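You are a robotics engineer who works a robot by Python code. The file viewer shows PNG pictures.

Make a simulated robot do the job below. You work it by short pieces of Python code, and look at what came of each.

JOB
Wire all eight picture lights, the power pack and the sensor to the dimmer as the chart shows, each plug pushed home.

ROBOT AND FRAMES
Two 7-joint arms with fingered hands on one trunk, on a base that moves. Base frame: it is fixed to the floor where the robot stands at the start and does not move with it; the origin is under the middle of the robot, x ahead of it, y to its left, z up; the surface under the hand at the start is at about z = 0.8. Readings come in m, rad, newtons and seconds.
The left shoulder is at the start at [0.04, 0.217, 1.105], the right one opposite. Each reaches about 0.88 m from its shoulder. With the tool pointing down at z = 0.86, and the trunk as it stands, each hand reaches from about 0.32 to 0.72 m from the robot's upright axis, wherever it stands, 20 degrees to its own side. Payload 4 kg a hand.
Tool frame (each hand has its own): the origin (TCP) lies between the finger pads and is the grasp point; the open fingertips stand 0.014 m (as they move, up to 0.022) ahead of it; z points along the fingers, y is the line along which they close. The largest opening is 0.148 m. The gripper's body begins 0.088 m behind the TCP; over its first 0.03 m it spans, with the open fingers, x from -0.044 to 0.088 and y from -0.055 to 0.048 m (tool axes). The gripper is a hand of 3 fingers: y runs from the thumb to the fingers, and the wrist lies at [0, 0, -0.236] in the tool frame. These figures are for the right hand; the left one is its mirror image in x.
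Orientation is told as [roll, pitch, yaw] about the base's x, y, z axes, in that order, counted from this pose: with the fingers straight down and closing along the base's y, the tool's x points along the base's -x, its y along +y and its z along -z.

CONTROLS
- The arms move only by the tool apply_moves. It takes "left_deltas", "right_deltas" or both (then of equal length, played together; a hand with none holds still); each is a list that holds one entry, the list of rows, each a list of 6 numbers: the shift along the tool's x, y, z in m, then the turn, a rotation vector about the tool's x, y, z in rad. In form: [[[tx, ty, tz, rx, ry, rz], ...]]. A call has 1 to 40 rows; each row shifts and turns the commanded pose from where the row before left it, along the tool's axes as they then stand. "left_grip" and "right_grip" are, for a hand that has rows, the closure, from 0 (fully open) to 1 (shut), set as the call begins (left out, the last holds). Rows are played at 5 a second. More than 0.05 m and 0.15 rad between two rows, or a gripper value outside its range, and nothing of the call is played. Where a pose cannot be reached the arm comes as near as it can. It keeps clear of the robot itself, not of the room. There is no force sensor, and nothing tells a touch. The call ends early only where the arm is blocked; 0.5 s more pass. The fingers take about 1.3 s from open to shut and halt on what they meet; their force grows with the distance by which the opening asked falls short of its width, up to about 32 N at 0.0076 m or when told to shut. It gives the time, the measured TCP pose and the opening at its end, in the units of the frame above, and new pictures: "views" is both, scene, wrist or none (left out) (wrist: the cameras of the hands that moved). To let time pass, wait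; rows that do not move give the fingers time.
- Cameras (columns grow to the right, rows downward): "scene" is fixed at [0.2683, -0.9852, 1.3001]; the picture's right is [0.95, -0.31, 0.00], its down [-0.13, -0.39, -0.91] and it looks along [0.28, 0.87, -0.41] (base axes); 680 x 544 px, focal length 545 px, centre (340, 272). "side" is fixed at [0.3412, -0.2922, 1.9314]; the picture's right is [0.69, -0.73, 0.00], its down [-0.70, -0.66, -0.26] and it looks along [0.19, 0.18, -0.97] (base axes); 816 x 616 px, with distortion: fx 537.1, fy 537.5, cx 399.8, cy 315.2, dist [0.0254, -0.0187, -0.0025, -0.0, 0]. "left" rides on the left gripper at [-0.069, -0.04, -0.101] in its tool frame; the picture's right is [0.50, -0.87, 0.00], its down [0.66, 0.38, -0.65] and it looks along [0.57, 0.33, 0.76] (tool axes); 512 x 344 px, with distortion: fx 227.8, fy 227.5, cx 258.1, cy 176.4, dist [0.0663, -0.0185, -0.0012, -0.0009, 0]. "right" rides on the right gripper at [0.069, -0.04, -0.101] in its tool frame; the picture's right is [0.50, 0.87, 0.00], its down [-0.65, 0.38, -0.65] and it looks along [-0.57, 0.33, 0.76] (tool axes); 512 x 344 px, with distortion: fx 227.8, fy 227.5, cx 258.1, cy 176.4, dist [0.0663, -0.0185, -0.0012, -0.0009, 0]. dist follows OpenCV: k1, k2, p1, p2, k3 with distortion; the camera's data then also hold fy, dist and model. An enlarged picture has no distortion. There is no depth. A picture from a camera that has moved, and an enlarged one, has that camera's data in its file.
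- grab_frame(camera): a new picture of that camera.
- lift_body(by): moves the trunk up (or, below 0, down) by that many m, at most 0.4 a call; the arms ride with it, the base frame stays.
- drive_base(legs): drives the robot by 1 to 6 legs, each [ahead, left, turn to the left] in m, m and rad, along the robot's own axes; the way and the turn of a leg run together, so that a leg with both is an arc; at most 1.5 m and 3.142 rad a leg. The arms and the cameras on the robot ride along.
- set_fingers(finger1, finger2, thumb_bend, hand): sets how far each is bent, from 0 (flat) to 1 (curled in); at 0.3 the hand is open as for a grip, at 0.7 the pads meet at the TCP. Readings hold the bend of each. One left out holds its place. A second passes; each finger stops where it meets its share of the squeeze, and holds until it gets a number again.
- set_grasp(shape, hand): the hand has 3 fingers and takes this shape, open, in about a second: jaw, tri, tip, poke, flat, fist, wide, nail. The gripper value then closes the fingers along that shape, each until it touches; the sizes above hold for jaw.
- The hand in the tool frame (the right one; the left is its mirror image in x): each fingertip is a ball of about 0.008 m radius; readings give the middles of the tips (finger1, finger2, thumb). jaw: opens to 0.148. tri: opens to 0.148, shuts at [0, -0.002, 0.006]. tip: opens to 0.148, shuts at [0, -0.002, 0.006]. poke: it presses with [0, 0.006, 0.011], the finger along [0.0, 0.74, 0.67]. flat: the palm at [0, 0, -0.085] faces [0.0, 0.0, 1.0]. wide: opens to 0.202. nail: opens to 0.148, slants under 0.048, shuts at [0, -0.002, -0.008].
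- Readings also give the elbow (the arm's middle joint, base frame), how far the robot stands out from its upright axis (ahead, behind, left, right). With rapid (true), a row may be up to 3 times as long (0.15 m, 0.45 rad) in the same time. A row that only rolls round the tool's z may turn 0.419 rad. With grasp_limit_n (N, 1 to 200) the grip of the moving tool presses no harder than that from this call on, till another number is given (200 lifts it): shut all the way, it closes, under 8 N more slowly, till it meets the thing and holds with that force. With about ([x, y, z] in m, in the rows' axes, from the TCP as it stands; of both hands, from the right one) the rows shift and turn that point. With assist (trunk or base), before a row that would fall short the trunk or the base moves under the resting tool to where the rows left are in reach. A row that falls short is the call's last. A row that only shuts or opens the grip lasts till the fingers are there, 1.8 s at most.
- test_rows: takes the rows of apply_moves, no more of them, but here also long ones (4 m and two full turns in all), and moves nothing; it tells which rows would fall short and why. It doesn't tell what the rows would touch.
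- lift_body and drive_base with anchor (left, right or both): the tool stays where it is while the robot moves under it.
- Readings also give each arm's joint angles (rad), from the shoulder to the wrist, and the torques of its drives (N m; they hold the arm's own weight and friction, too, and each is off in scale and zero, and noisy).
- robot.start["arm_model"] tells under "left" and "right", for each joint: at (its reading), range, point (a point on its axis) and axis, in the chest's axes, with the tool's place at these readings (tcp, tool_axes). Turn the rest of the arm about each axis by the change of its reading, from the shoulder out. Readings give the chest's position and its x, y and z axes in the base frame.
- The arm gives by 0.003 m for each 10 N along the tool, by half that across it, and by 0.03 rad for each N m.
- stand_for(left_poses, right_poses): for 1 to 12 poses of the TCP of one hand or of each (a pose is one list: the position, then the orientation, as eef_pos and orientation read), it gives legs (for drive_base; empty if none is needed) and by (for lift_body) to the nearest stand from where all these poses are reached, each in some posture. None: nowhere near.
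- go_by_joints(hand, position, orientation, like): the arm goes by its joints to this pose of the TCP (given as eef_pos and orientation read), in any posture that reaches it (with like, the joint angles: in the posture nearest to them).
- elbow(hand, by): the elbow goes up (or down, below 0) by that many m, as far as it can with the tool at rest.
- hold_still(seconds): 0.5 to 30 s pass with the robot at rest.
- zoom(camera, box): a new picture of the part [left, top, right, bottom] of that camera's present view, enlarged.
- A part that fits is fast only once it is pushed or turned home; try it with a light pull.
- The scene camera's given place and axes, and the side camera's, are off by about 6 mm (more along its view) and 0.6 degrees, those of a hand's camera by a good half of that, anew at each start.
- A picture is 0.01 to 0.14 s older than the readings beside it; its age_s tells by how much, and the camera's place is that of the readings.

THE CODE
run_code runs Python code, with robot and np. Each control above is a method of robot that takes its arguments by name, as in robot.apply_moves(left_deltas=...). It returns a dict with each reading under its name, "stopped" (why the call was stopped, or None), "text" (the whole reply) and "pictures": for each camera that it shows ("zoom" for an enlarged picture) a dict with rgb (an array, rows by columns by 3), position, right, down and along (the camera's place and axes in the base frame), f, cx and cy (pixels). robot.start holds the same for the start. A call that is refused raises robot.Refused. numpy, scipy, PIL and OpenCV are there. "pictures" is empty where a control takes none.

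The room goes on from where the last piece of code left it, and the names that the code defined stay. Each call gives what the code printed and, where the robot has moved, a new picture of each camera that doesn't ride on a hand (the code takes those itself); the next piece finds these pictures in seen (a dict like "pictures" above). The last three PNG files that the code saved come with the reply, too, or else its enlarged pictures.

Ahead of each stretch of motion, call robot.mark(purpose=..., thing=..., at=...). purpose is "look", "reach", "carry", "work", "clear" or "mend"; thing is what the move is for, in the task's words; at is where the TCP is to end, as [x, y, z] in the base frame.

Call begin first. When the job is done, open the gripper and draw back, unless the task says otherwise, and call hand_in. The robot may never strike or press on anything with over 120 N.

Request:
begin()

```text
The code runs in /workdir/runs/start0.
time_s: 0.0
left_eef_pos: [0.4443, 0.0769, 1.0858]
left_orientation: [0.0, 0.001, -0.002]
left_finger_gap: 0.148
left_shape: jaw
left_bend: [0.3, 0.3, 0.3]
left_fingertips: [[-0.0711, 0.0418, 0.0052], [0.0711, 0.0407, 0.0062], [0.0, -0.0819, 0.006]]
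left_joint angles: [2.075, 0.414, -1.574, 1.688, -1.813, 2.114, -0.988]
left_joint torques: [24.9, -1.93, 7.14, 0.11, -0.05, 0.11, 0.16]
left_elbow: [0.3446, 0.3356, 1.2719]
right_eef_pos: [0.3746, -0.2535, 1.0696]
right_orientation: [0.0, 0.002, 0.0]
right_finger_gap: 0.148
right_shape: jaw
right_bend: [0.3, 0.3, 0.3]
right_fingertips: [[0.0704, 0.0413, 0.0063], [-0.0707, 0.0412, 0.006], [-0.0003, -0.0828, 0.0065]]
right_joint angles: [1.901, 0.909, -1.272, 2.065, -2.112, 2.532, 1.836]
right_joint torques: [13.37, -2.15, 4.6, -2.75, 0.14, -0.08, 0.05]
right_elbow: [0.2728, -0.4885, 1.192]
trunk travel left (down, up): [-0.275, 0.231]
robot x, y, heading: [-0.0009, 0.002, -0.003]
stands out: [0.54, 0.276, 0.395, 0.559]
chest position: [0.0047, -0.0007, 1.1042]
chest axes: [[1.0, 0.0, -0.0042], [0.0, 1.0, 0.0009], [0.0042, -0.0009, 1.0]]
at 0 s; pictures: scene, side
```

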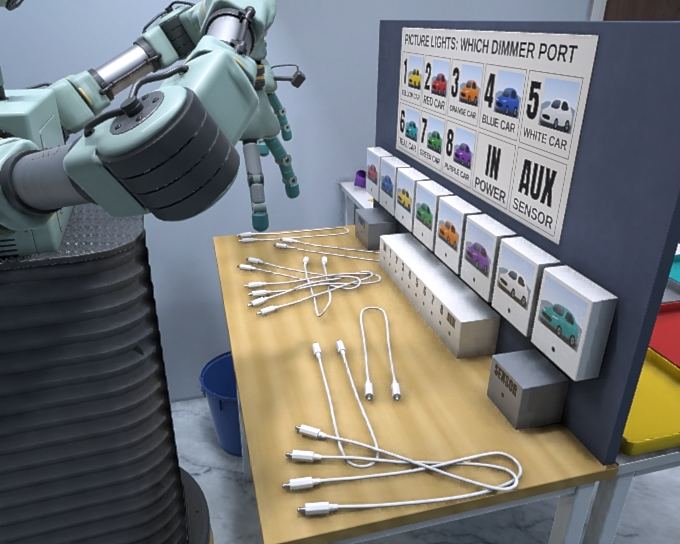

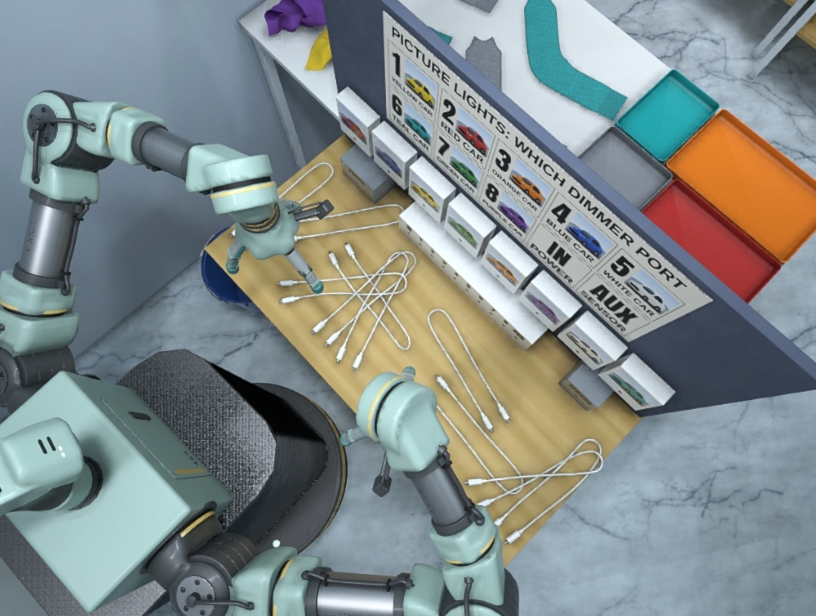

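```python
from PIL import Image
import json
print(robot.start.keys())
print(robot.start['arm_model'])
for k,v in robot.start['pictures'].items():
    print(k,{a:b for a,b in v.items() if a!='rgb'})
def sv(p,name):
    Image.fromarray(p['rgb']).save(name)
z=robot.zoom(camera='scene',box=[380,10,620,250]); sv(z['pictures']['zoom'],'z1.png'); print({a:b for a,b in z['pictures']['zoom'].items() if a!='rgb'}, z['pictures']['zoom']['rgb'].shape)
z=robot.zoom(camera='scene',box=[330,130,640,440]); sv(z['pictures']['zoom'],'z2.png')
z=robot.zoom(camera='scene',box=[260,290,540,540]); sv(z['pictures']['zoom'],'z3.png')
```

```text
dict_keys(['stopped', 'text', 'time_s', 'left_eef_pos', 'left_orientation', 'left_finger_gap', 'left_shape', 'left_bend', 'left_fingertips', 'left_joint angles', 'left_joint torques', 'left_elbow', 'right_eef_pos', 'right_orientation', 'right_finger_gap', 'right_shape', 'right_bend', 'right_fingertips', 'right_joint angles', 'right_joint torques', 'right_elbow', 'trunk travel left (down, up)', 'robot x, y, heading', 'stands out', 'chest position', 'chest axes', 'pictures', 'arm_model'])
{'left': {'at': [2.0752, 0.41434, -1.57429, 1.68843, -1.81305, 2.11324, -0.98803], 'range': [[-1.15192, 2.96706], [-0.40143, 2.56563], [-2.56563, 2.56563], [0.03491, 2.51327], [-2.86234, 2.86234], [-2.86234, 2.86234], [-3.00197, 3.00197]], 'point': [[0.0353, 0.1474, 0.0008], [0.0353, 0.2175, 0.0008], [0.1229, 0.2617, 0.0496], [0.3379, 0.3372, 0.1693], [0.3859, 0.261, 0.1957], [0.4345, 0.0804, 0.2222], [0.4349, 0.0803, 0.1672]], 'axis': [[0.0, -1.0, 0.0009], [-0.487, 0.0008, 0.8734], [-0.7995, -0.403, -0.4454], [0.4857, 0.0025, -0.8741], [-0.2572, 0.9561, -0.1402], [0.4728, 0.7239, 0.5024], [-0.0071, 0.0015, 1.0]], 'slides': [False, False, False, False, False, False, False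], 'tcp': [0.4361, 0.0801, -0.0135], 'tool_axes': [[-1.0, -0.0003, -0.0071], [-0.0003, 1.0, -0.0015], [0.0071, -0.0015, -1.0]]}, 'right': {'at': [1.90154, 0.91001, -1.27322, 2.0642, -2.11185, 2.53247, 1.83591], 'range': [[-1.15192, 2.96706], [-0.40143, 2.56563], [-2.56563, 2.56563], [0.03491, 2.51327], [-2.86234, 2.86234], [-2.86234, 2.86234], [-3.00197, 3.00197]], 'point': [[0.0353, -0.1454, 0.0011], [0.0353, -0.2156, 0.0012], [0.0988, -0.3021, 0.0233], [0.2655, -0.4862, 0.0909], [0.3135, -0.4196, 0.1362], [0.3642, -0.2513, 0.2054], [0.3646, -0.2513, 0.1504]], 'axis': [[0.0, -1.0, 0.0009], [0.3287, -0.0008, -0.9444], [0.5796, -0.7894, 0.2024], [-0.533, -0.1792, 0.8269], [0.2685, 0.891, 0.3662], [-0.2235, 0.8352, -0.5024], [0.0074, -0.0007, -1.0]], 'slides': [False, False, False, False, False, False, False], 'tcp': [0.366, -0.2515, -0.0303], 'tool_axes': [[-1.0, -0.0003, -0.0074], [-0.0003, 1.0, -0.0007], [0.0074, -0.0007, -1.0]]}}
scene {'position': array([ 0.2683, -0.9852,  1.3001]), 'right': array([ 0.9514, -0.3079,  0.    ]), 'down': array([-0.1276, -0.3942, -0.9101]), 'along': array([ 0.2802,  0.8659, -0.4143]), 'f': 545.2, 'cx': 340.0, 'cy': 272.0, 'age_s': 0.044}
right {'position': array([ 0.3049, -0.2929,  1.17  ]), 'right': array([-0.5006,  0.8657,  0.0019]), 'down': array([0.6557, 0.3778, 0.6537]), 'along': array([ 0.5652,  0.3284, -0.7567]), 'f': 227.8, 'cx': 258.1, 'cy': 176.4, 'fy': 227.5, 'dist': array([ 0.0663, -0.0185, -0.0012, -0.0009,  0.    ]), 'model': 'radial', 'age_s': 0.013}
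left {'position': array([0.5143, 0.0383, 1.1857]), 'right': array([-4.999e-01, -8.661e-01,  6.000e-04]), 'down': array([-0.6544,  0.3781,  0.6549]), 'along': array([-0.5674,  0.327 , -0.7557]), 'f': 227.8, 'cx': 258.1, 'cy': 176.4, 'fy': 227.5, 'dist': array([ 0.0663, -0.0185, -0.0012, -0.0009,  0.    ]), 'model': 'radial', 'age_s': 0.03}
side {'position': array([ 0.3412, -0.2922,  1.9314]), 'right': array([ 0.6873, -0.7264,  0.    ]), 'down': array([-0.7021, -0.6644, -0.2562]), 'along': array([ 0.1861,  0.1761, -0.9666]), 'f': 537.1, 'cx': 399.8, 'cy': 315.2, 'fy': 537.5, 'dist': array([ 0.0254, -0.0187, -0.0025, -0.    ,  0.    ]), 'model': 'radial', 'age_s': 0.036}
{'position': array([ 0.2683, -0.9852,  1.3001]), 'right': array([ 0.9514, -0.3079,  0.    ]), 'down': array([-0.1276, -0.3942, -0.9101]), 'along': array([ 0.2802,  0.8659, -0.4143]), 'f': 1235.7, 'cx': -22.7, 'cy': 593.9, 'age_s': 0.044} (544, 680, 3)
at 0 s; pictures: z1.png, z2.png, z3.png
```

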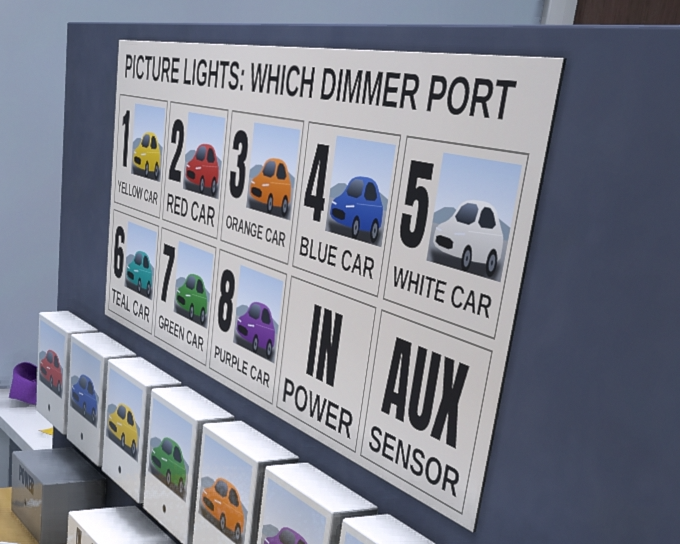

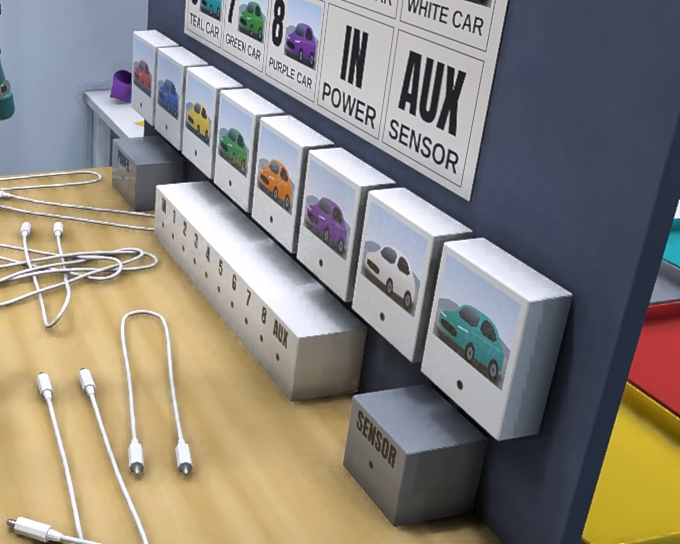

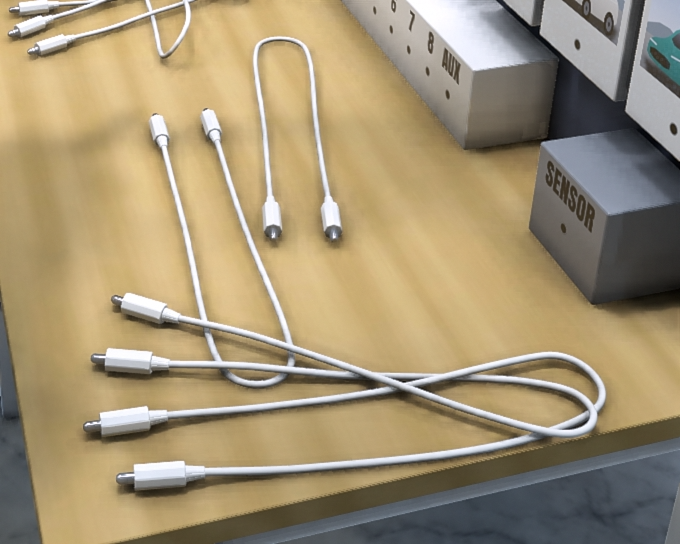

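```python
z=robot.zoom(camera='side',box=[230,140,450,390]); sv(z['pictures']['zoom'],'z1.png'); print({a:b for a,b in z['pictures']['zoom'].items() if a!='rgb'}, z['pictures']['zoom']['rgb'].shape)
sv(robot.start['pictures']['left'],'z2.png')
sv(robot.start['pictures']['right'],'z3.png')
```

```text
{'position': array([ 0.3412, -0.2922,  1.9314]), 'right': array([ 0.6873, -0.7264,  0.    ]), 'down': array([-0.7021, -0.6644, -0.2562]), 'along': array([ 0.1861,  0.1761, -0.9666]), 'f': 1320.3, 'cx': 554.4, 'cy': 428.0, 'age_s': 0.036} (612, 816, 3)
at 0 s; pictures: z1.png, z2.png, z3.png
```

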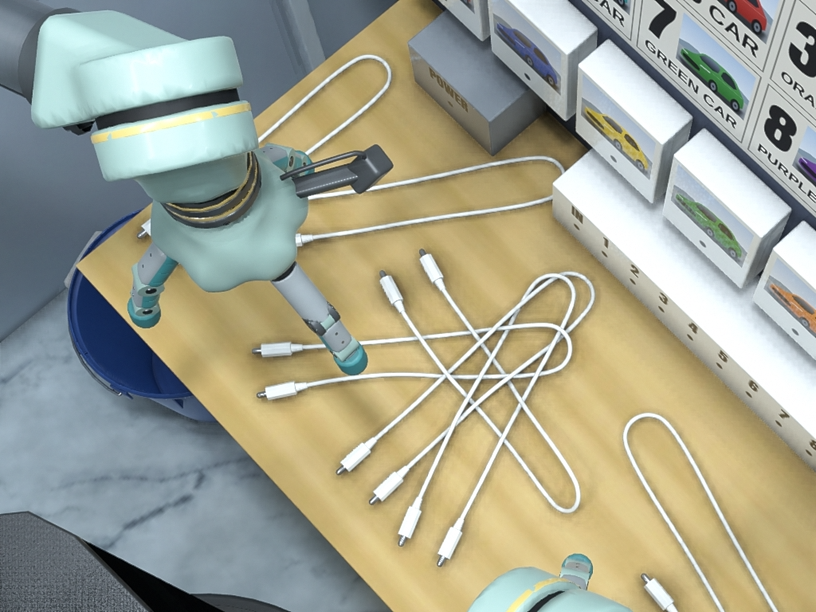

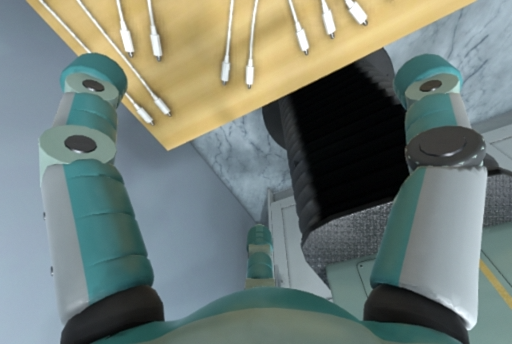

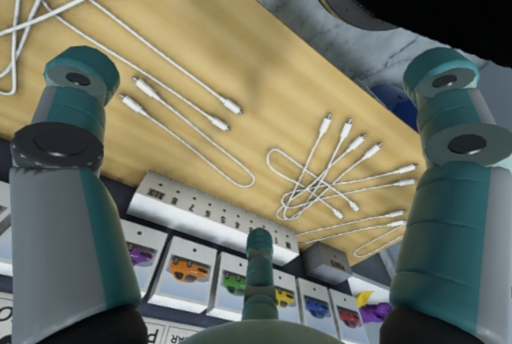

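```python
import cv2
from scipy.spatial.transform import Rotation as Rot
np.set_printoptions(precision=4,suppress=True,linewidth=160)
def camR(p): return np.array([p['right'],p['down'],p['along']],float)
def proj(p,X):
    X=np.asarray(X,float); c=(X-np.array(p['position']))@camR(p).T
    x=c[...,0]/c[...,2]; y=c[...,1]/c[...,2]
    if 'dist' in p:
        k1,k2,p1,p2,k3=p['dist']; r2=x*x+y*y; g=1+k1*r2+k2*r2*r2+k3*r2**3
        x,y=x*g+2*p1*x*y+p2*(r2+2*x*x), y*g+p1*(r2+2*y*y)+2*p2*x*y
    return np.stack([p['f']*x+p['cx'],p.get('fy',p['f'])*y+p['cy']],-1)
def ray(p,uv):
    x=(uv[0]-p['cx'])/p['f']; y=(uv[1]-p['cy'])/p.get('fy',p['f'])
    if 'dist' in p:
        x,y=cv2.undistortPoints(np.array([[[x,y]]],float),np.eye(3),np.array(p['dist'],float))[0,0]
    d=np.array([x,y,1.])@camR(p); return np.array(p['position'],float),d/np.linalg.norm(d)
def onplane(p,uv,ax,val):
    o,d=ray(p,uv); return o+d*(val-o[ax])/d[ax]
def tri(*obs):
    A=np.zeros((3,3));b=np.zeros(3);rs=[ray(p,uv) for p,uv in obs]
    for o,d in rs:
        M=np.eye(3)-np.outer(d,d);A+=M;b+=M@o
    X=np.linalg.solve(A,b)
    return X,[float(np.linalg.norm(np.cross(X-o,d))) for o,d in rs]
def Z(cam,box,name=None):
    p=robot.zoom(camera=cam,box=[int(b) for b in box])['pictures']['zoom']
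    if name: sv(p,name)
    return p
a=Z('scene',[350,180,470,300],'z1.png')
b=Z('scene',[410,250,540,380],'z2.png')
c=Z('scene',[480,290,620,430],'z3.png')
```

```text
at 0 s; pictures: z1.png, z2.png, z3.png
```

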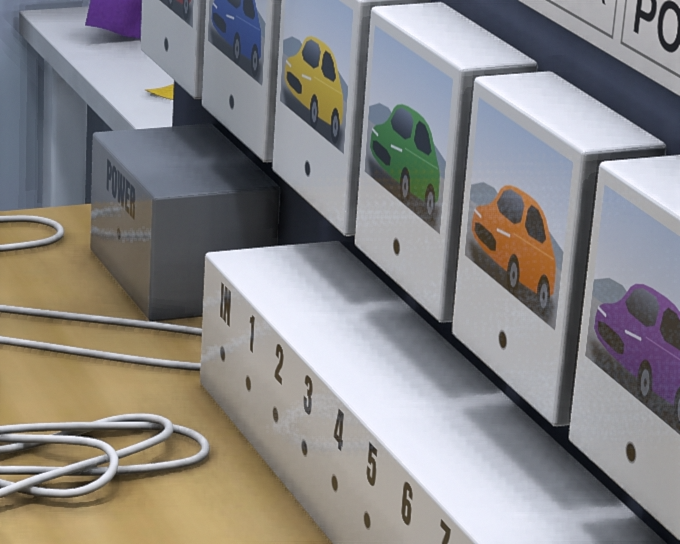

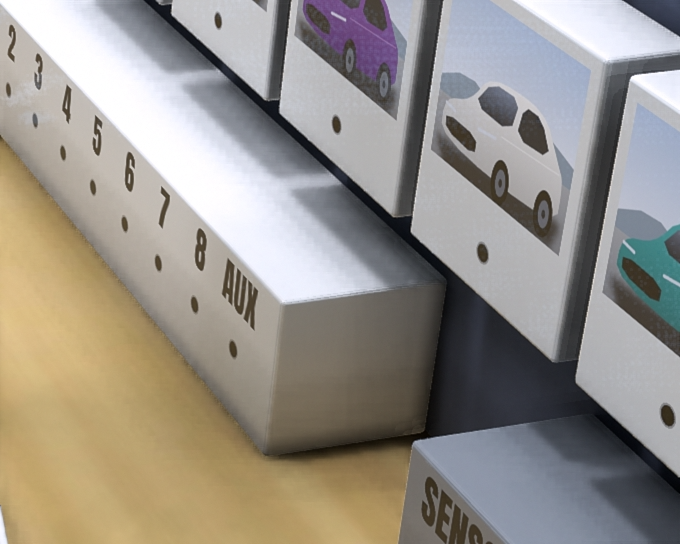

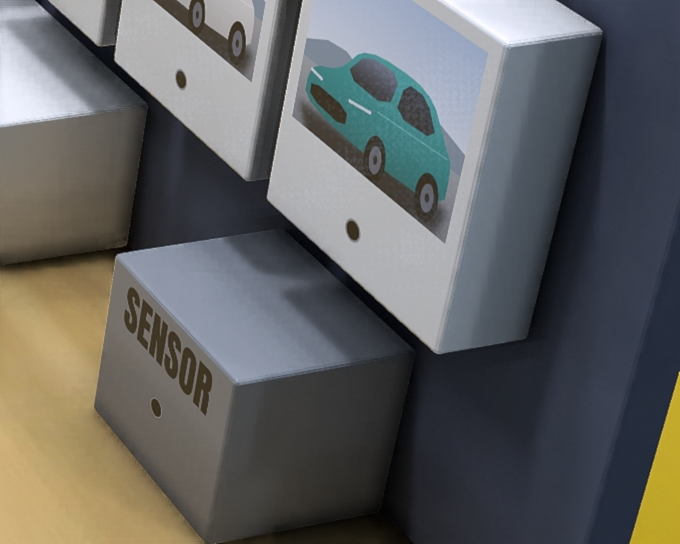

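```python
d=Z('side',[330,120,490,240],'z1.png')
e=Z('side',[400,200,560,320],'z2.png')
f=Z('side',[490,295,650,415],'z3.png')
```

```text
at 0 s; pictures: z1.png, z2.png, z3.png
```

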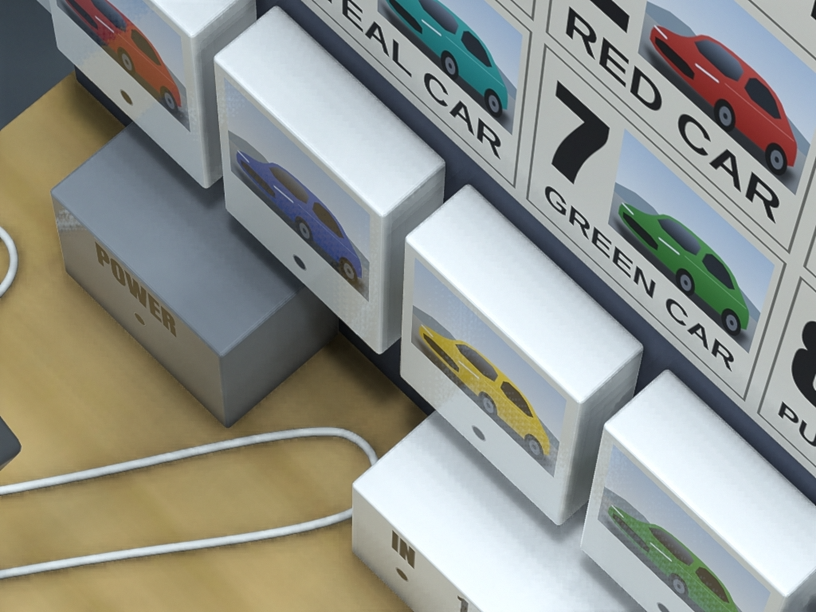

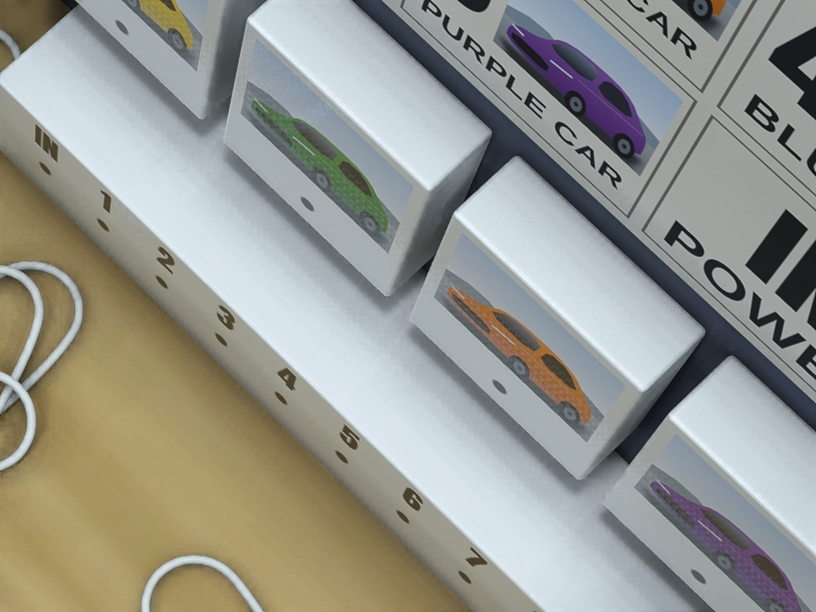

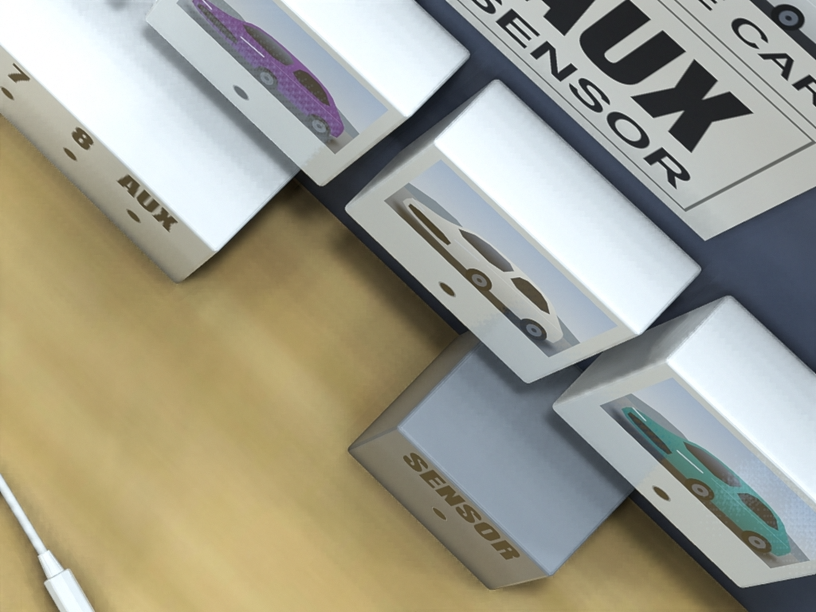

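```python
obsS={'red':[(a,(166,44)),(d,(125,97))],'blue':[(a,(231.5,101.5)),(d,(299,262))],'yellow':[(a,(307,168.5)),(d,(478,432))],
'green':[(a,(396,246)),(e,(307,204))],'orange':[(a,(502,339)),(e,(499.5,387))],'purple':[(b,(336,124.5)),(f,(240.5,92))],
'white':[(c,(180.5,78)),(f,(447,289))],'teal':[(c,(352.5,230)),(f,(661,492))],'sensor':[(c,(156,407.5)),(f,(439.5,514))],'power':[(a,(119,234)),(d,(139,319))],
'IN':[(a,(222.5,353.5)),(e,(45,168))],'1':[(a,(248,383)),(e,(103,224))],'2':[(a,(275,414)),(e,(162,281))],'3':[(a,(304,447.5)),(e,(221,339))],
'4':[(b,(62.5,152.5)),(e,(280.5,398))],'5':[(b,(93,187)),(e,(341.5,457))],'6':[(b,(124.5,223.5)),(e,(403,517))],'7':[(b,(158,262.5)),(e,(465,578))],'8':[(b,(194.5,304)),(f,(70,154))],'AUX':[(b,(233.5,349)),(f,(134,216))],
'dimTL':[(a,(206,254)),(d,(353,484))],'dimTR':[(b,(281,304)),(f,(216,252))],'dimBR':[(b,(268,455)),(f,(178,283))],
'senTL':[(c,(117,254)),(f,(400,424))],'senTR':[(c,(236,385)),(f,(549,575))],'senBL':[(c,(94,408)),(f,(348,450))],'powTR':[(a,(152,198)),(d,(221,357))],'powBR':[(a,(150,319)),(d,(227,427))],
'whiteBL':[(c,(115,62)),(f,(346,208))],'whiteBR':[(c,(250,181)),(f,(527,383))],'tealBL':[(c,(268,200)),(f,(554,405))],'orTRback':[(a,(664,147)),(e,(705,332))],'orTR':[(a,(585,153)),(e,(642,390))]}
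S0={}
for k,o in obsS.items():
    X,er=tri(*o);S0[k]=X;print(k,X,np.round(er,4))
```

```text
red [0.743  0.2222 0.9321] [0.0027 0.0027]
blue [0.7381 0.1182 0.931 ] [0.0026 0.0026]
yellow [0.7334 0.0147 0.9295] [0.0024 0.0024]
green [ 0.728 -0.09   0.929] [0.002 0.002]
orange [ 0.7232 -0.1942  0.9278] [0.0018 0.0018]
purple [ 0.7185 -0.2983  0.9262] [0.0015 0.0015]
white [ 0.7134 -0.4029  0.9257] [0.0012 0.0012]
teal [ 0.7089 -0.5074  0.9238] [0.0009 0.0009]
sensor [ 0.6741 -0.468   0.8325] [0.0015 0.0015]
power [0.7054 0.1875 0.8398] [0.0031 0.0031]
IN [0.6975 0.0212 0.8382] [0.0029 0.0029]
1 [ 0.6958 -0.0144  0.8378] [0.0029 0.0029]
2 [ 0.6941 -0.0502  0.8377] [0.0029 0.0029]
3 [ 0.6924 -0.0858  0.837 ] [0.0026 0.0026]
4 [ 0.6904 -0.1216  0.8367] [0.0025 0.0025]
5 [ 0.6889 -0.1575  0.8363] [0.0023 0.0023]
6 [ 0.6871 -0.1934  0.836 ] [0.0022 0.0022]
7 [ 0.6851 -0.2293  0.8357] [0.0021 0.0021]
8 [ 0.6838 -0.2647  0.8351] [0.002 0.002]
AUX [ 0.6822 -0.3008  0.8346] [0.0019 0.0019]
dimTL [0.7002 0.0525 0.8774] [0.0028 0.0028]
dimTR [ 0.6812 -0.3332  0.8728] [0.002 0.002]
dimBR [ 0.6824 -0.3329  0.8051] [0.0017 0.0017]
senTL [ 0.6783 -0.4286  0.872 ] [0.002 0.002]
senTR [ 0.6736 -0.507   0.8699] [0.0012 0.0012]
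senBL [ 0.6772 -0.4287  0.8033] [0.0019 0.0019]
powTR [0.7031 0.1328 0.8789] [0.0034 0.0034]
powBR [0.7038 0.134  0.8115] [0.0032 0.0032]
whiteBL [ 0.7174 -0.3569  0.9086] [0.0017 0.0017]
whiteBR [ 0.7129 -0.4494  0.9081] [0.0006 0.0006]
tealBL [ 0.7127 -0.4615  0.9077] [0.0014 0.0014]
orTRback [ 0.7545 -0.2424  1.0183] [0.0013 0.0013]
orTR [ 0.7229 -0.2403  1.0185] [0.0009 0.0009]
at 0 s; pictures: none, as the robot has not moved
```

```python
g=Z('scene',[280,410,370,525],'z1.png')
h=Z('side',[440,420,620,555],'z2.png')
i_=Z('scene',[300,325,413,415],'z3.png')
```

```text
at 0 s; pictures: z1.png, z2.png, z3.png
```

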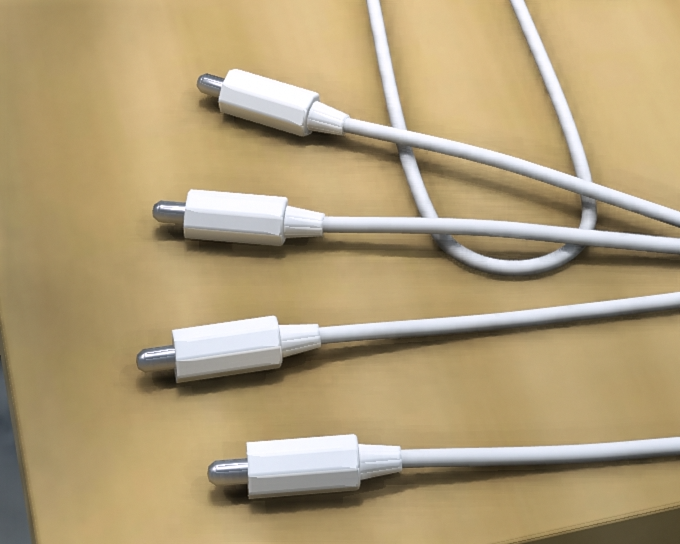

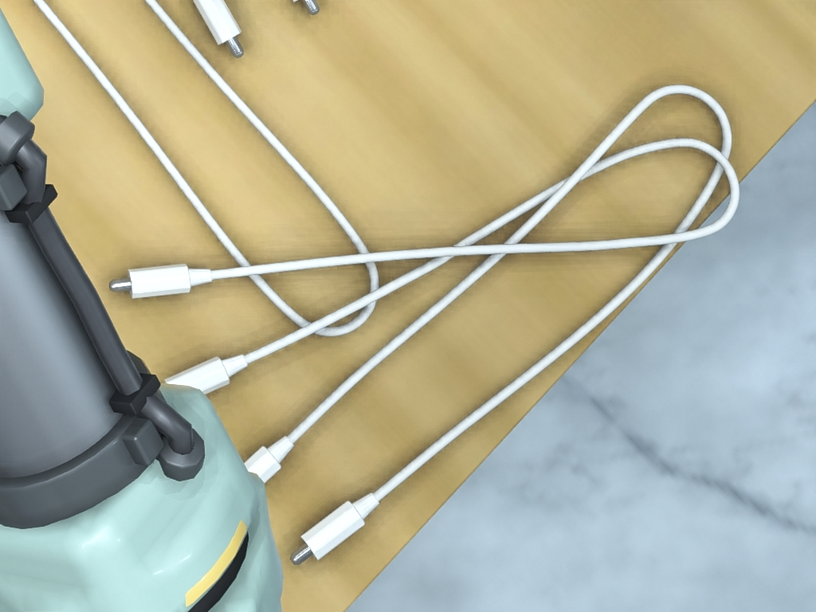

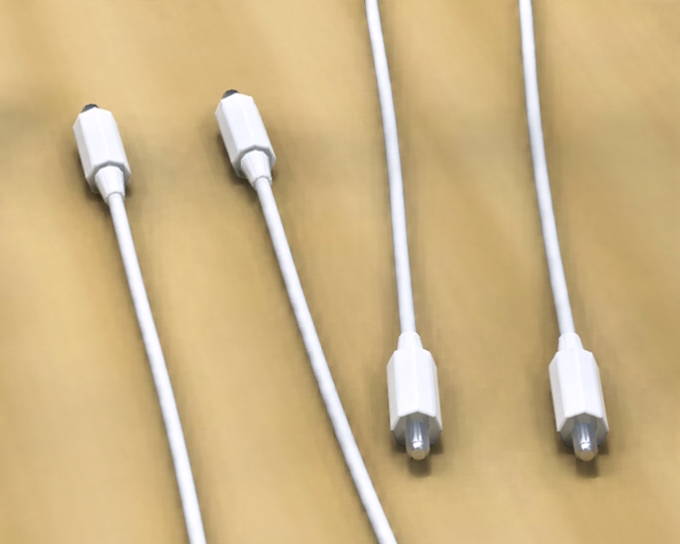

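```python
P={}
for k,o in {'tip':[(g,(207,474)),(h,(292,561))],'front':[(g,(248,470)),(h,(310,548))],'back':[(g,(359,462)),(h,(357,513))],'rel':[(g,(402,458)),(h,(376,499))],
 'tip2':[(g,(196,81)),(h,(109,286))],'front2':[(g,(224,91)),(h,(131,284))],'back2':[(g,(312,113)),(h,(190,279))],'rel2':[(g,(346,124)),(h,(211,275))]}.items():
    X,er=tri(*o);P[k]=X;print(k,X,np.round(er,4))
for s in ['','2']:
    print([np.linalg.norm(P[x+s]-P[y+s]).round(4) for x,y in [('tip','front'),('front','back'),('back','rel')]])
dist=(P['front']-g['position'])@g['along']
print('scale',dist/g['f'], 'body',56*dist/g['f'],'pin',26*dist/g['f'],'cord',18*dist/g['f'])
def ortho(ps,x0,x1,y0,y1,z,res):
    # image: up=+x, left=+y
    xs=np.arange(x1,x0,-res); ys=np.arange(y1,y0,-res)
    XX,YY=np.meshgrid(xs,ys,indexing='ij'); W=np.stack([XX,YY,np.full_like(XX,z)],-1)
    out=np.zeros(XX.shape+(3,),np.uint8)
    for p in ps:
        uv=proj(p,W).astype(np.float32); H,Wd=p['rgb'].shape[:2]
        m=(uv[...,0]>=0)&(uv[...,0]<Wd-1)&(uv[...,1]>=0)&(uv[...,1]<H-1)
        im=cv2.remap(np.ascontiguousarray(p['rgb']),uv[...,0],uv[...,1],cv2.INTER_LINEAR); out[m]=im[m]
    for x in np.arange(np.ceil(x0*20)/20,x1,0.05):
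        r=int((x1-x)/res); cv2.line(out,(0,r),(12,r),(255,0,0),1); cv2.putText(out,'%.2f'%x,(14,r+4),0,0.4,(255,0,0),1)
    for y in np.arange(np.ceil(y0*20)/20,y1,0.05):
        cc=int((y1-y)/res); cv2.line(out,(cc,0),(cc,12),(255,0,0),1); cv2.putText(out,'%.2f'%y,(cc-18,24),0,0.4,(255,0,0),1)
    return out
def tiles(cam,box,w,h):
    out=[]
    for y in range(box[1],box[3],h-6):
        for x in range(box[0],box[2],w-6):
            out.append(Z(cam,[x,y,x+w,min(y+h,616 if cam=='side' else 544)]))
    return out
T_side=tiles('side',[190,130,650,570],240,180)
T_scene=tiles('scene',[210,210,560,530],180,144)
o1=ortho(T_side,0.33,0.80,-0.66,0.36,0.81,0.0007); Image.fromarray(o1).save('z1.png')
o2=ortho(T_scene,0.33,0.80,-0.66,0.36,0.81,0.0007); Image.fromarray(o2).save('z2.png')
```

```text
tip [ 0.3611 -0.55    0.8078] [0.0023 0.0023]
front [ 0.3704 -0.5522  0.8081] [0.0023 0.0023]
back [ 0.3955 -0.5578  0.8079] [0.0018 0.0018]
rel [ 0.4054 -0.56    0.8082] [0.0017 0.0017]
tip2 [ 0.3908 -0.4179  0.8099] [0.0027 0.0027]
front2 [ 0.3978 -0.4243  0.8098] [0.0031 0.0031]
back2 [ 0.4178 -0.4417  0.8108] [0.0024 0.0024]
rel2 [ 0.4257 -0.4475  0.8096] [0.0022 0.0022]
[np.float64(0.0096), np.float64(0.0257), np.float64(0.0102)]
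[np.float64(0.0094), np.float64(0.0265), np.float64(0.0099)]
scale 0.0002355284975077081 body 0.013189595860431655 pin 0.006123740935200411 cord 0.004239512955138746
Traceback (most recent call last):
  File "code7", line 31, in <module>
    T_scene=tiles('scene',[210,210,560,530],180,144)
  File "code7", line 28, in tiles
    out.append(Z(cam,[x,y,x+w,min(y+h,616 if cam=='side' else 544)]))
               ~^^^^^^^^^^^^^^^^^^^^^^^^^^^^^^^^^^^^^^^^^^^^^^^^^^^^
  File "code3", line 28, in Z
    p=robot.zoom(camera=cam,box=[int(b) for b in box])['pictures']['zoom']
      ~~~~~~~~~~^^^^^^^^^^^^^^^^^^^^^^^^^^^^^^^^^^^^^^
Refused: 738 is not a number from 0 to 680
at 0 s; pictures: 020_zoom.png, 021_zoom.png, 022_zoom.png
```

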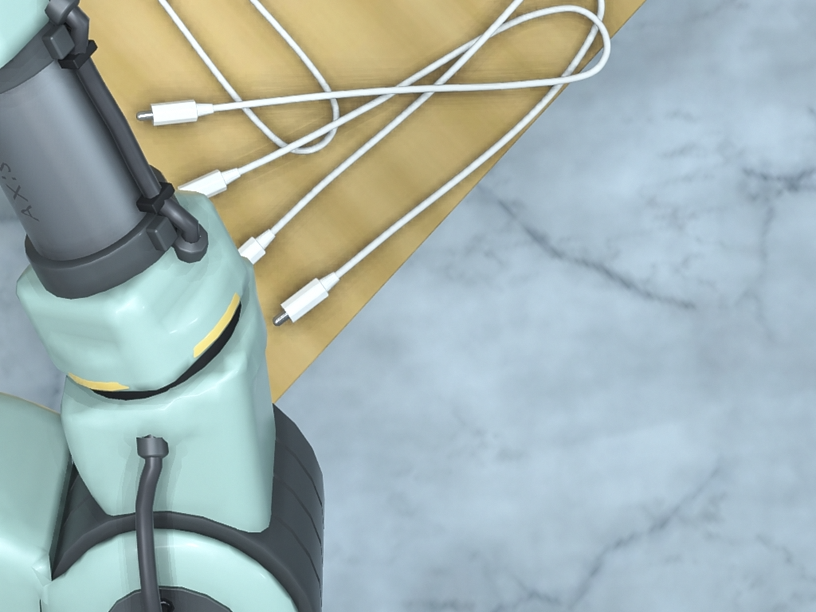

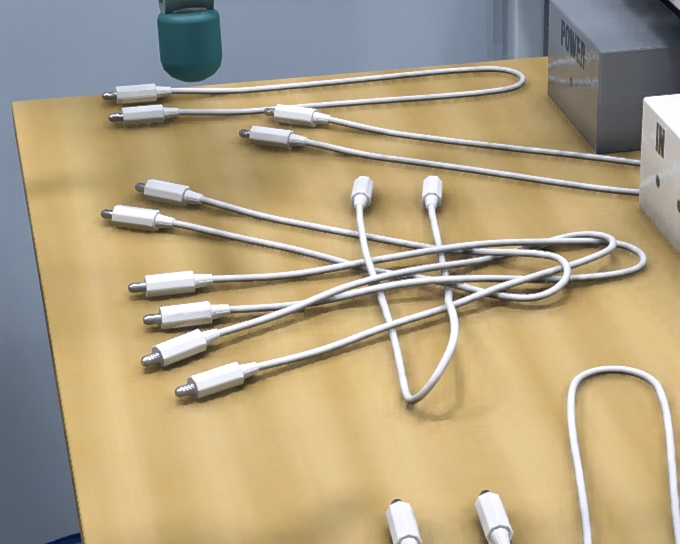

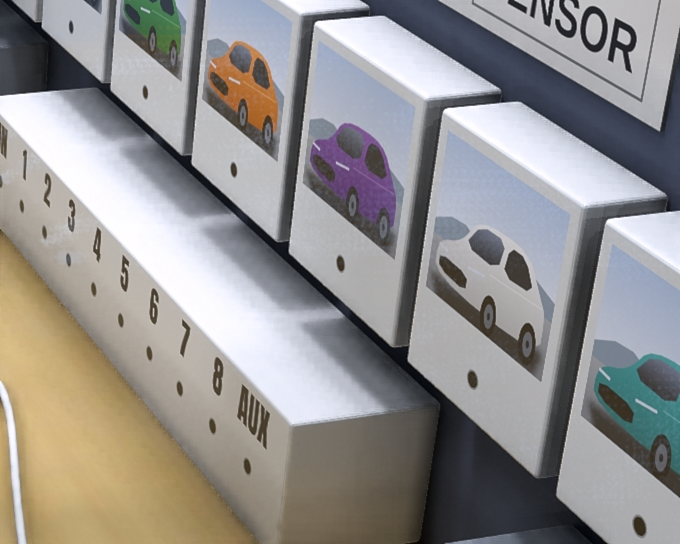

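```python
T_scene=tiles('scene',[205,205,530,530],180,144)
o1=ortho(T_side,0.33,0.80,-0.66,0.36,0.812,0.0007); Image.fromarray(o1).save('z1.png')
o2=ortho(T_scene,0.33,0.80,-0.66,0.36,0.812,0.0007); Image.fromarray(o2).save('z2.png')
```

```text
at 0 s; pictures: z1.png, z2.png
```

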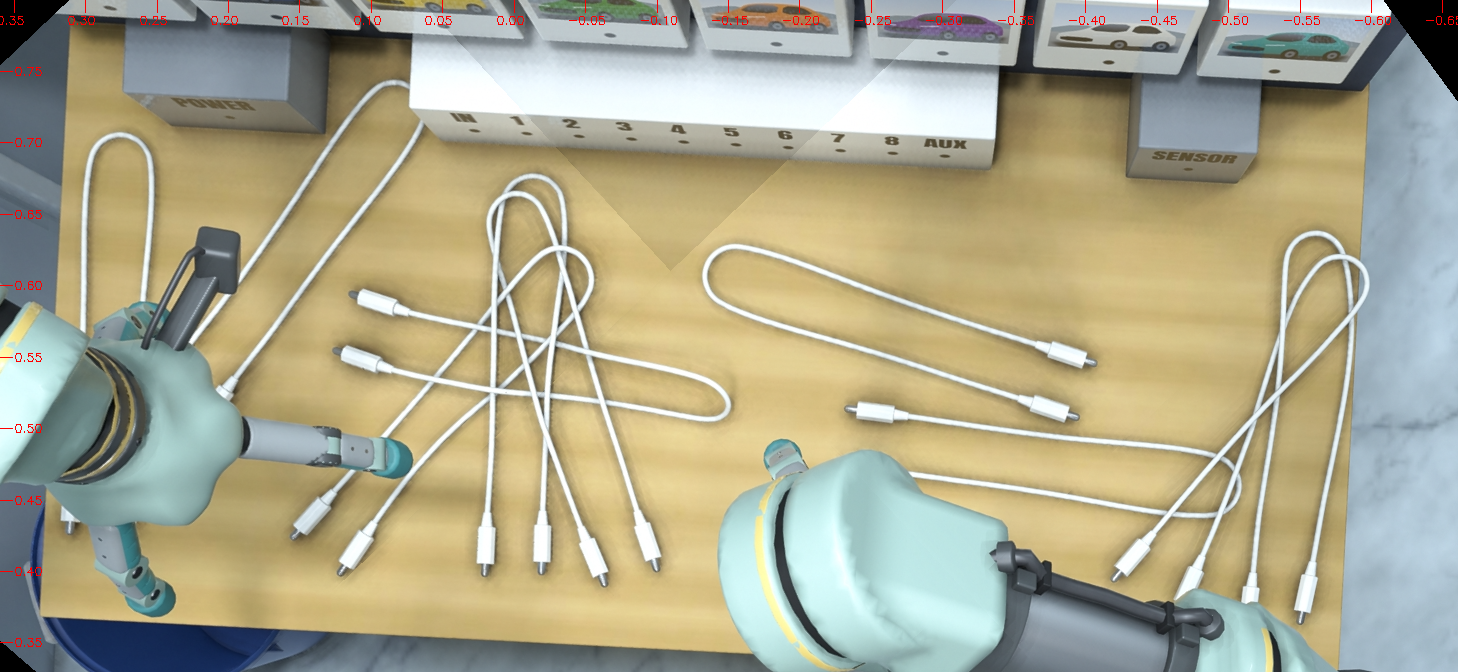

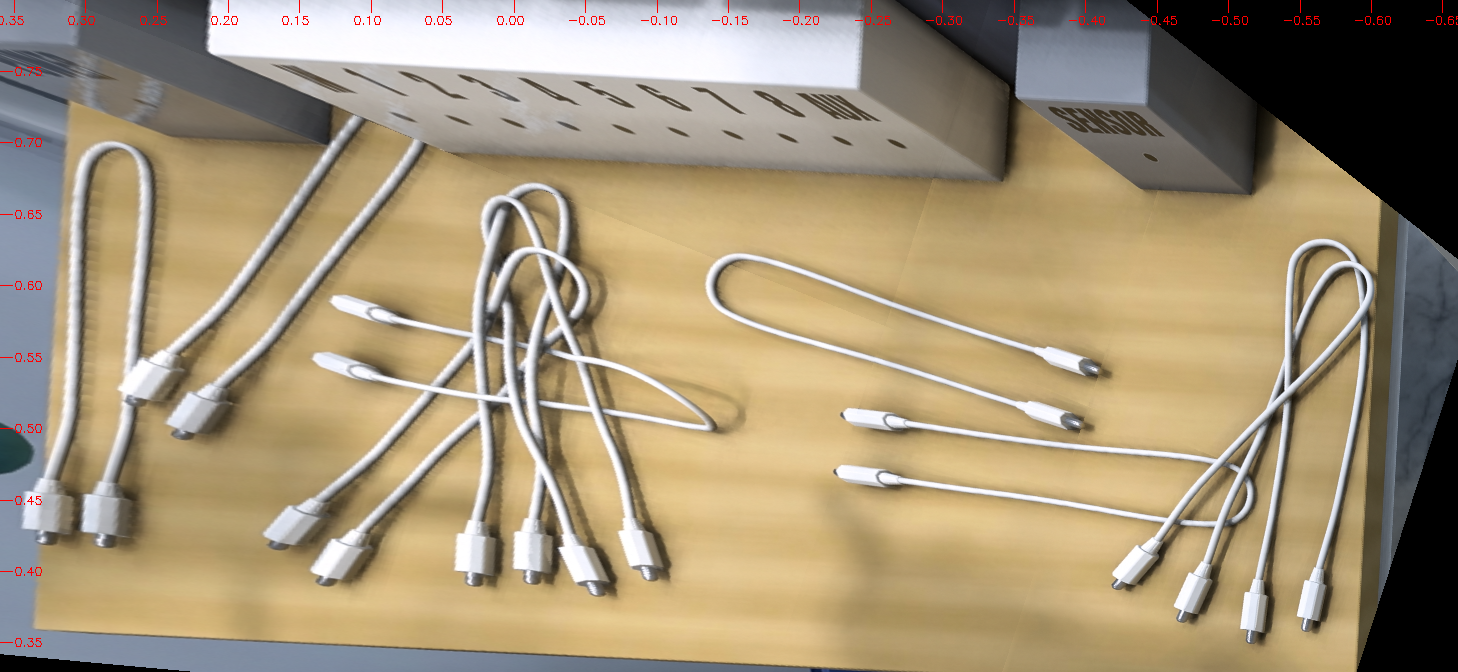

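```python
p1=Z('scene',[170,40,370,240],'z1.png')
p2=Z('side',[200,170,350,310],'z2.png')
p3=Z('right',[0,0,512,344],'z3.png')
print(robot.start['text'])
```

```text
time_s: 0.0
left_eef_pos: [0.4443, 0.0769, 1.0858]
left_orientation: [0.0, 0.001, -0.002]
left_finger_gap: 0.148
left_shape: jaw
left_bend: [0.3, 0.3, 0.3]
left_fingertips: [[-0.0711, 0.0418, 0.0052], [0.0711, 0.0407, 0.0062], [0.0, -0.0819, 0.006]]
left_joint angles: [2.075, 0.414, -1.574, 1.688, -1.813, 2.114, -0.988]
left_joint torques: [24.9, -1.93, 7.14, 0.11, -0.05, 0.11, 0.16]
left_elbow: [0.3446, 0.3356, 1.2719]
right_eef_pos: [0.3746, -0.2535, 1.0696]
right_orientation: [0.0, 0.002, 0.0]
right_finger_gap: 0.148
right_shape: jaw
right_bend: [0.3, 0.3, 0.3]
right_fingertips: [[0.0704, 0.0413, 0.0063], [-0.0707, 0.0412, 0.006], [-0.0003, -0.0828, 0.0065]]
right_joint angles: [1.901, 0.909, -1.272, 2.065, -2.112, 2.532, 1.836]
right_joint torques: [13.37, -2.15, 4.6, -2.75, 0.14, -0.08, 0.05]
right_elbow: [0.2728, -0.4885, 1.192]
trunk travel left (down, up): [-0.275, 0.231]
robot x, y, heading: [-0.0009, 0.002, -0.003]
stands out: [0.54, 0.276, 0.395, 0.559]
chest position: [0.0047, -0.0007, 1.1042]
chest axes: [[1.0, 0.0, -0.0042], [0.0, 1.0, 0.0009], [0.0042, -0.0009, 1.0]]
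at 0 s; pictures: z1.png, z2.png, z3.png
```

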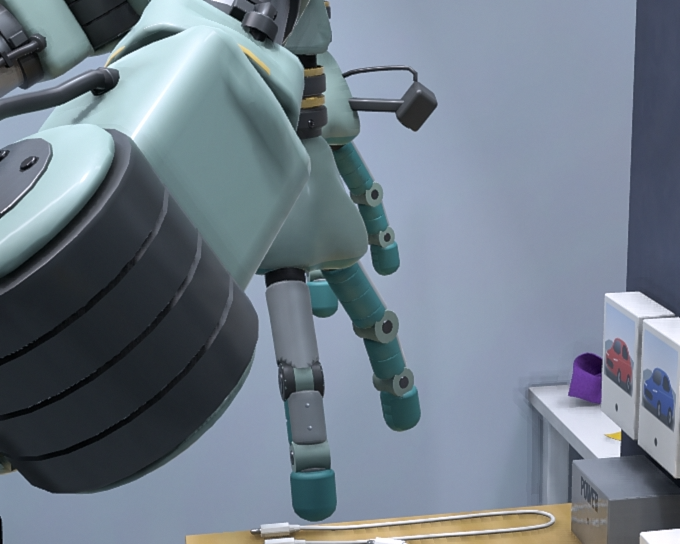

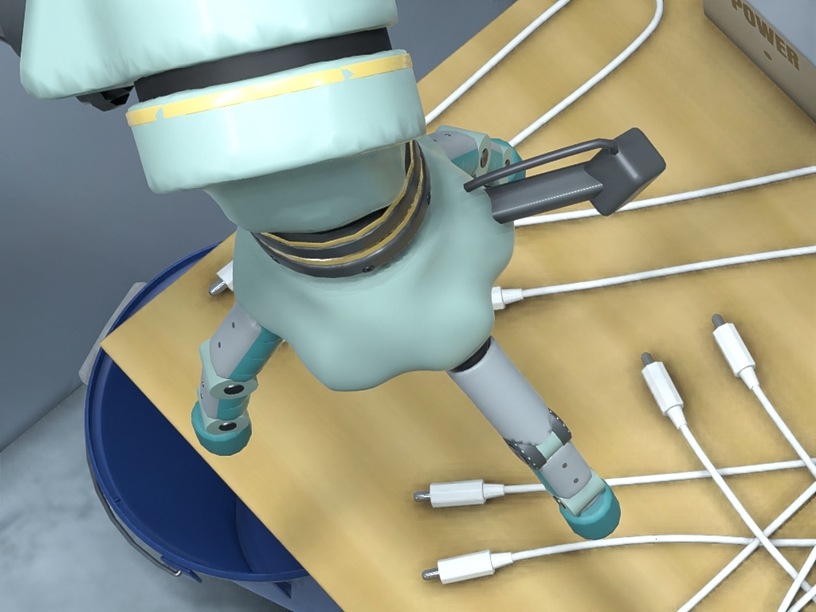

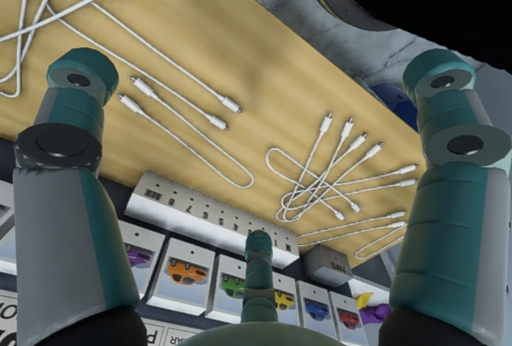

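```python
robot.mark(purpose='reach',thing='first cable plug (pre-shape the fingers)',at=[0.3746,-0.2535,1.0696])
r=robot.set_grasp(shape='poke',hand='right')
print(r['text'])
p1=Z('scene',[200,100,350,240],'z1.png')
p3=robot.grab_frame(camera='right')['pictures']['right']; sv(p3,'z2.png')
p2=Z('side',[320,350,470,480],'z3.png')
```

```text
time_s: 1.6
left_eef_pos: [0.4443, 0.0767, 1.0856]
left_orientation: [0.002, 0.001, -0.002]
left_finger_gap: 0.148
left_shape: jaw
left_bend: [0.3, 0.3, 0.3]
left_fingertips: [[-0.0711, 0.0418, 0.0052], [0.0711, 0.0407, 0.0062], [0.0, -0.0819, 0.006]]
left_joint angles: [2.075, 0.414, -1.576, 1.688, -1.813, 2.114, -0.99]
left_joint torques: [24.9, -1.96, 7.14, 0.16, -0.04, 0.08, 0.14]
left_elbow: [0.3446, 0.3356, 1.2719]
right_eef_pos: [0.3743, -0.2539, 1.0699]
right_orientation: [0.0, 0.002, 0.0]
right_finger_gap: 0.0
right_shape: poke
right_bend: [0.78, 0.78, 0.94]
right_fingertips: [[0.0152, 0.0084, -0.0294], [-0.0147, 0.01, -0.0298], [-0.0004, 0.0049, 0.0053]]
right_joint angles: [1.902, 0.911, -1.274, 2.063, -2.11, 2.532, 1.834]
right_joint torques: [13.13, -2.04, 4.05, -2.53, 0.18, -0.06, 0.07]
right_elbow: [0.2693, -0.4885, 1.1942]
trunk travel left (down, up): [-0.275, 0.231]
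robot x, y, heading: [-0.0009, 0.002, -0.003]
stands out: [0.54, 0.276, 0.395, 0.56]
chest position: [0.0047, -0.0007, 1.1042]
chest axes: [[1.0, 0.0, -0.0042], [0.0, 1.0, 0.0009], [0.0042, -0.0009, 1.0]]
at 2 s; pictures: scene, side, z1.png, z2.png, z3.png
```

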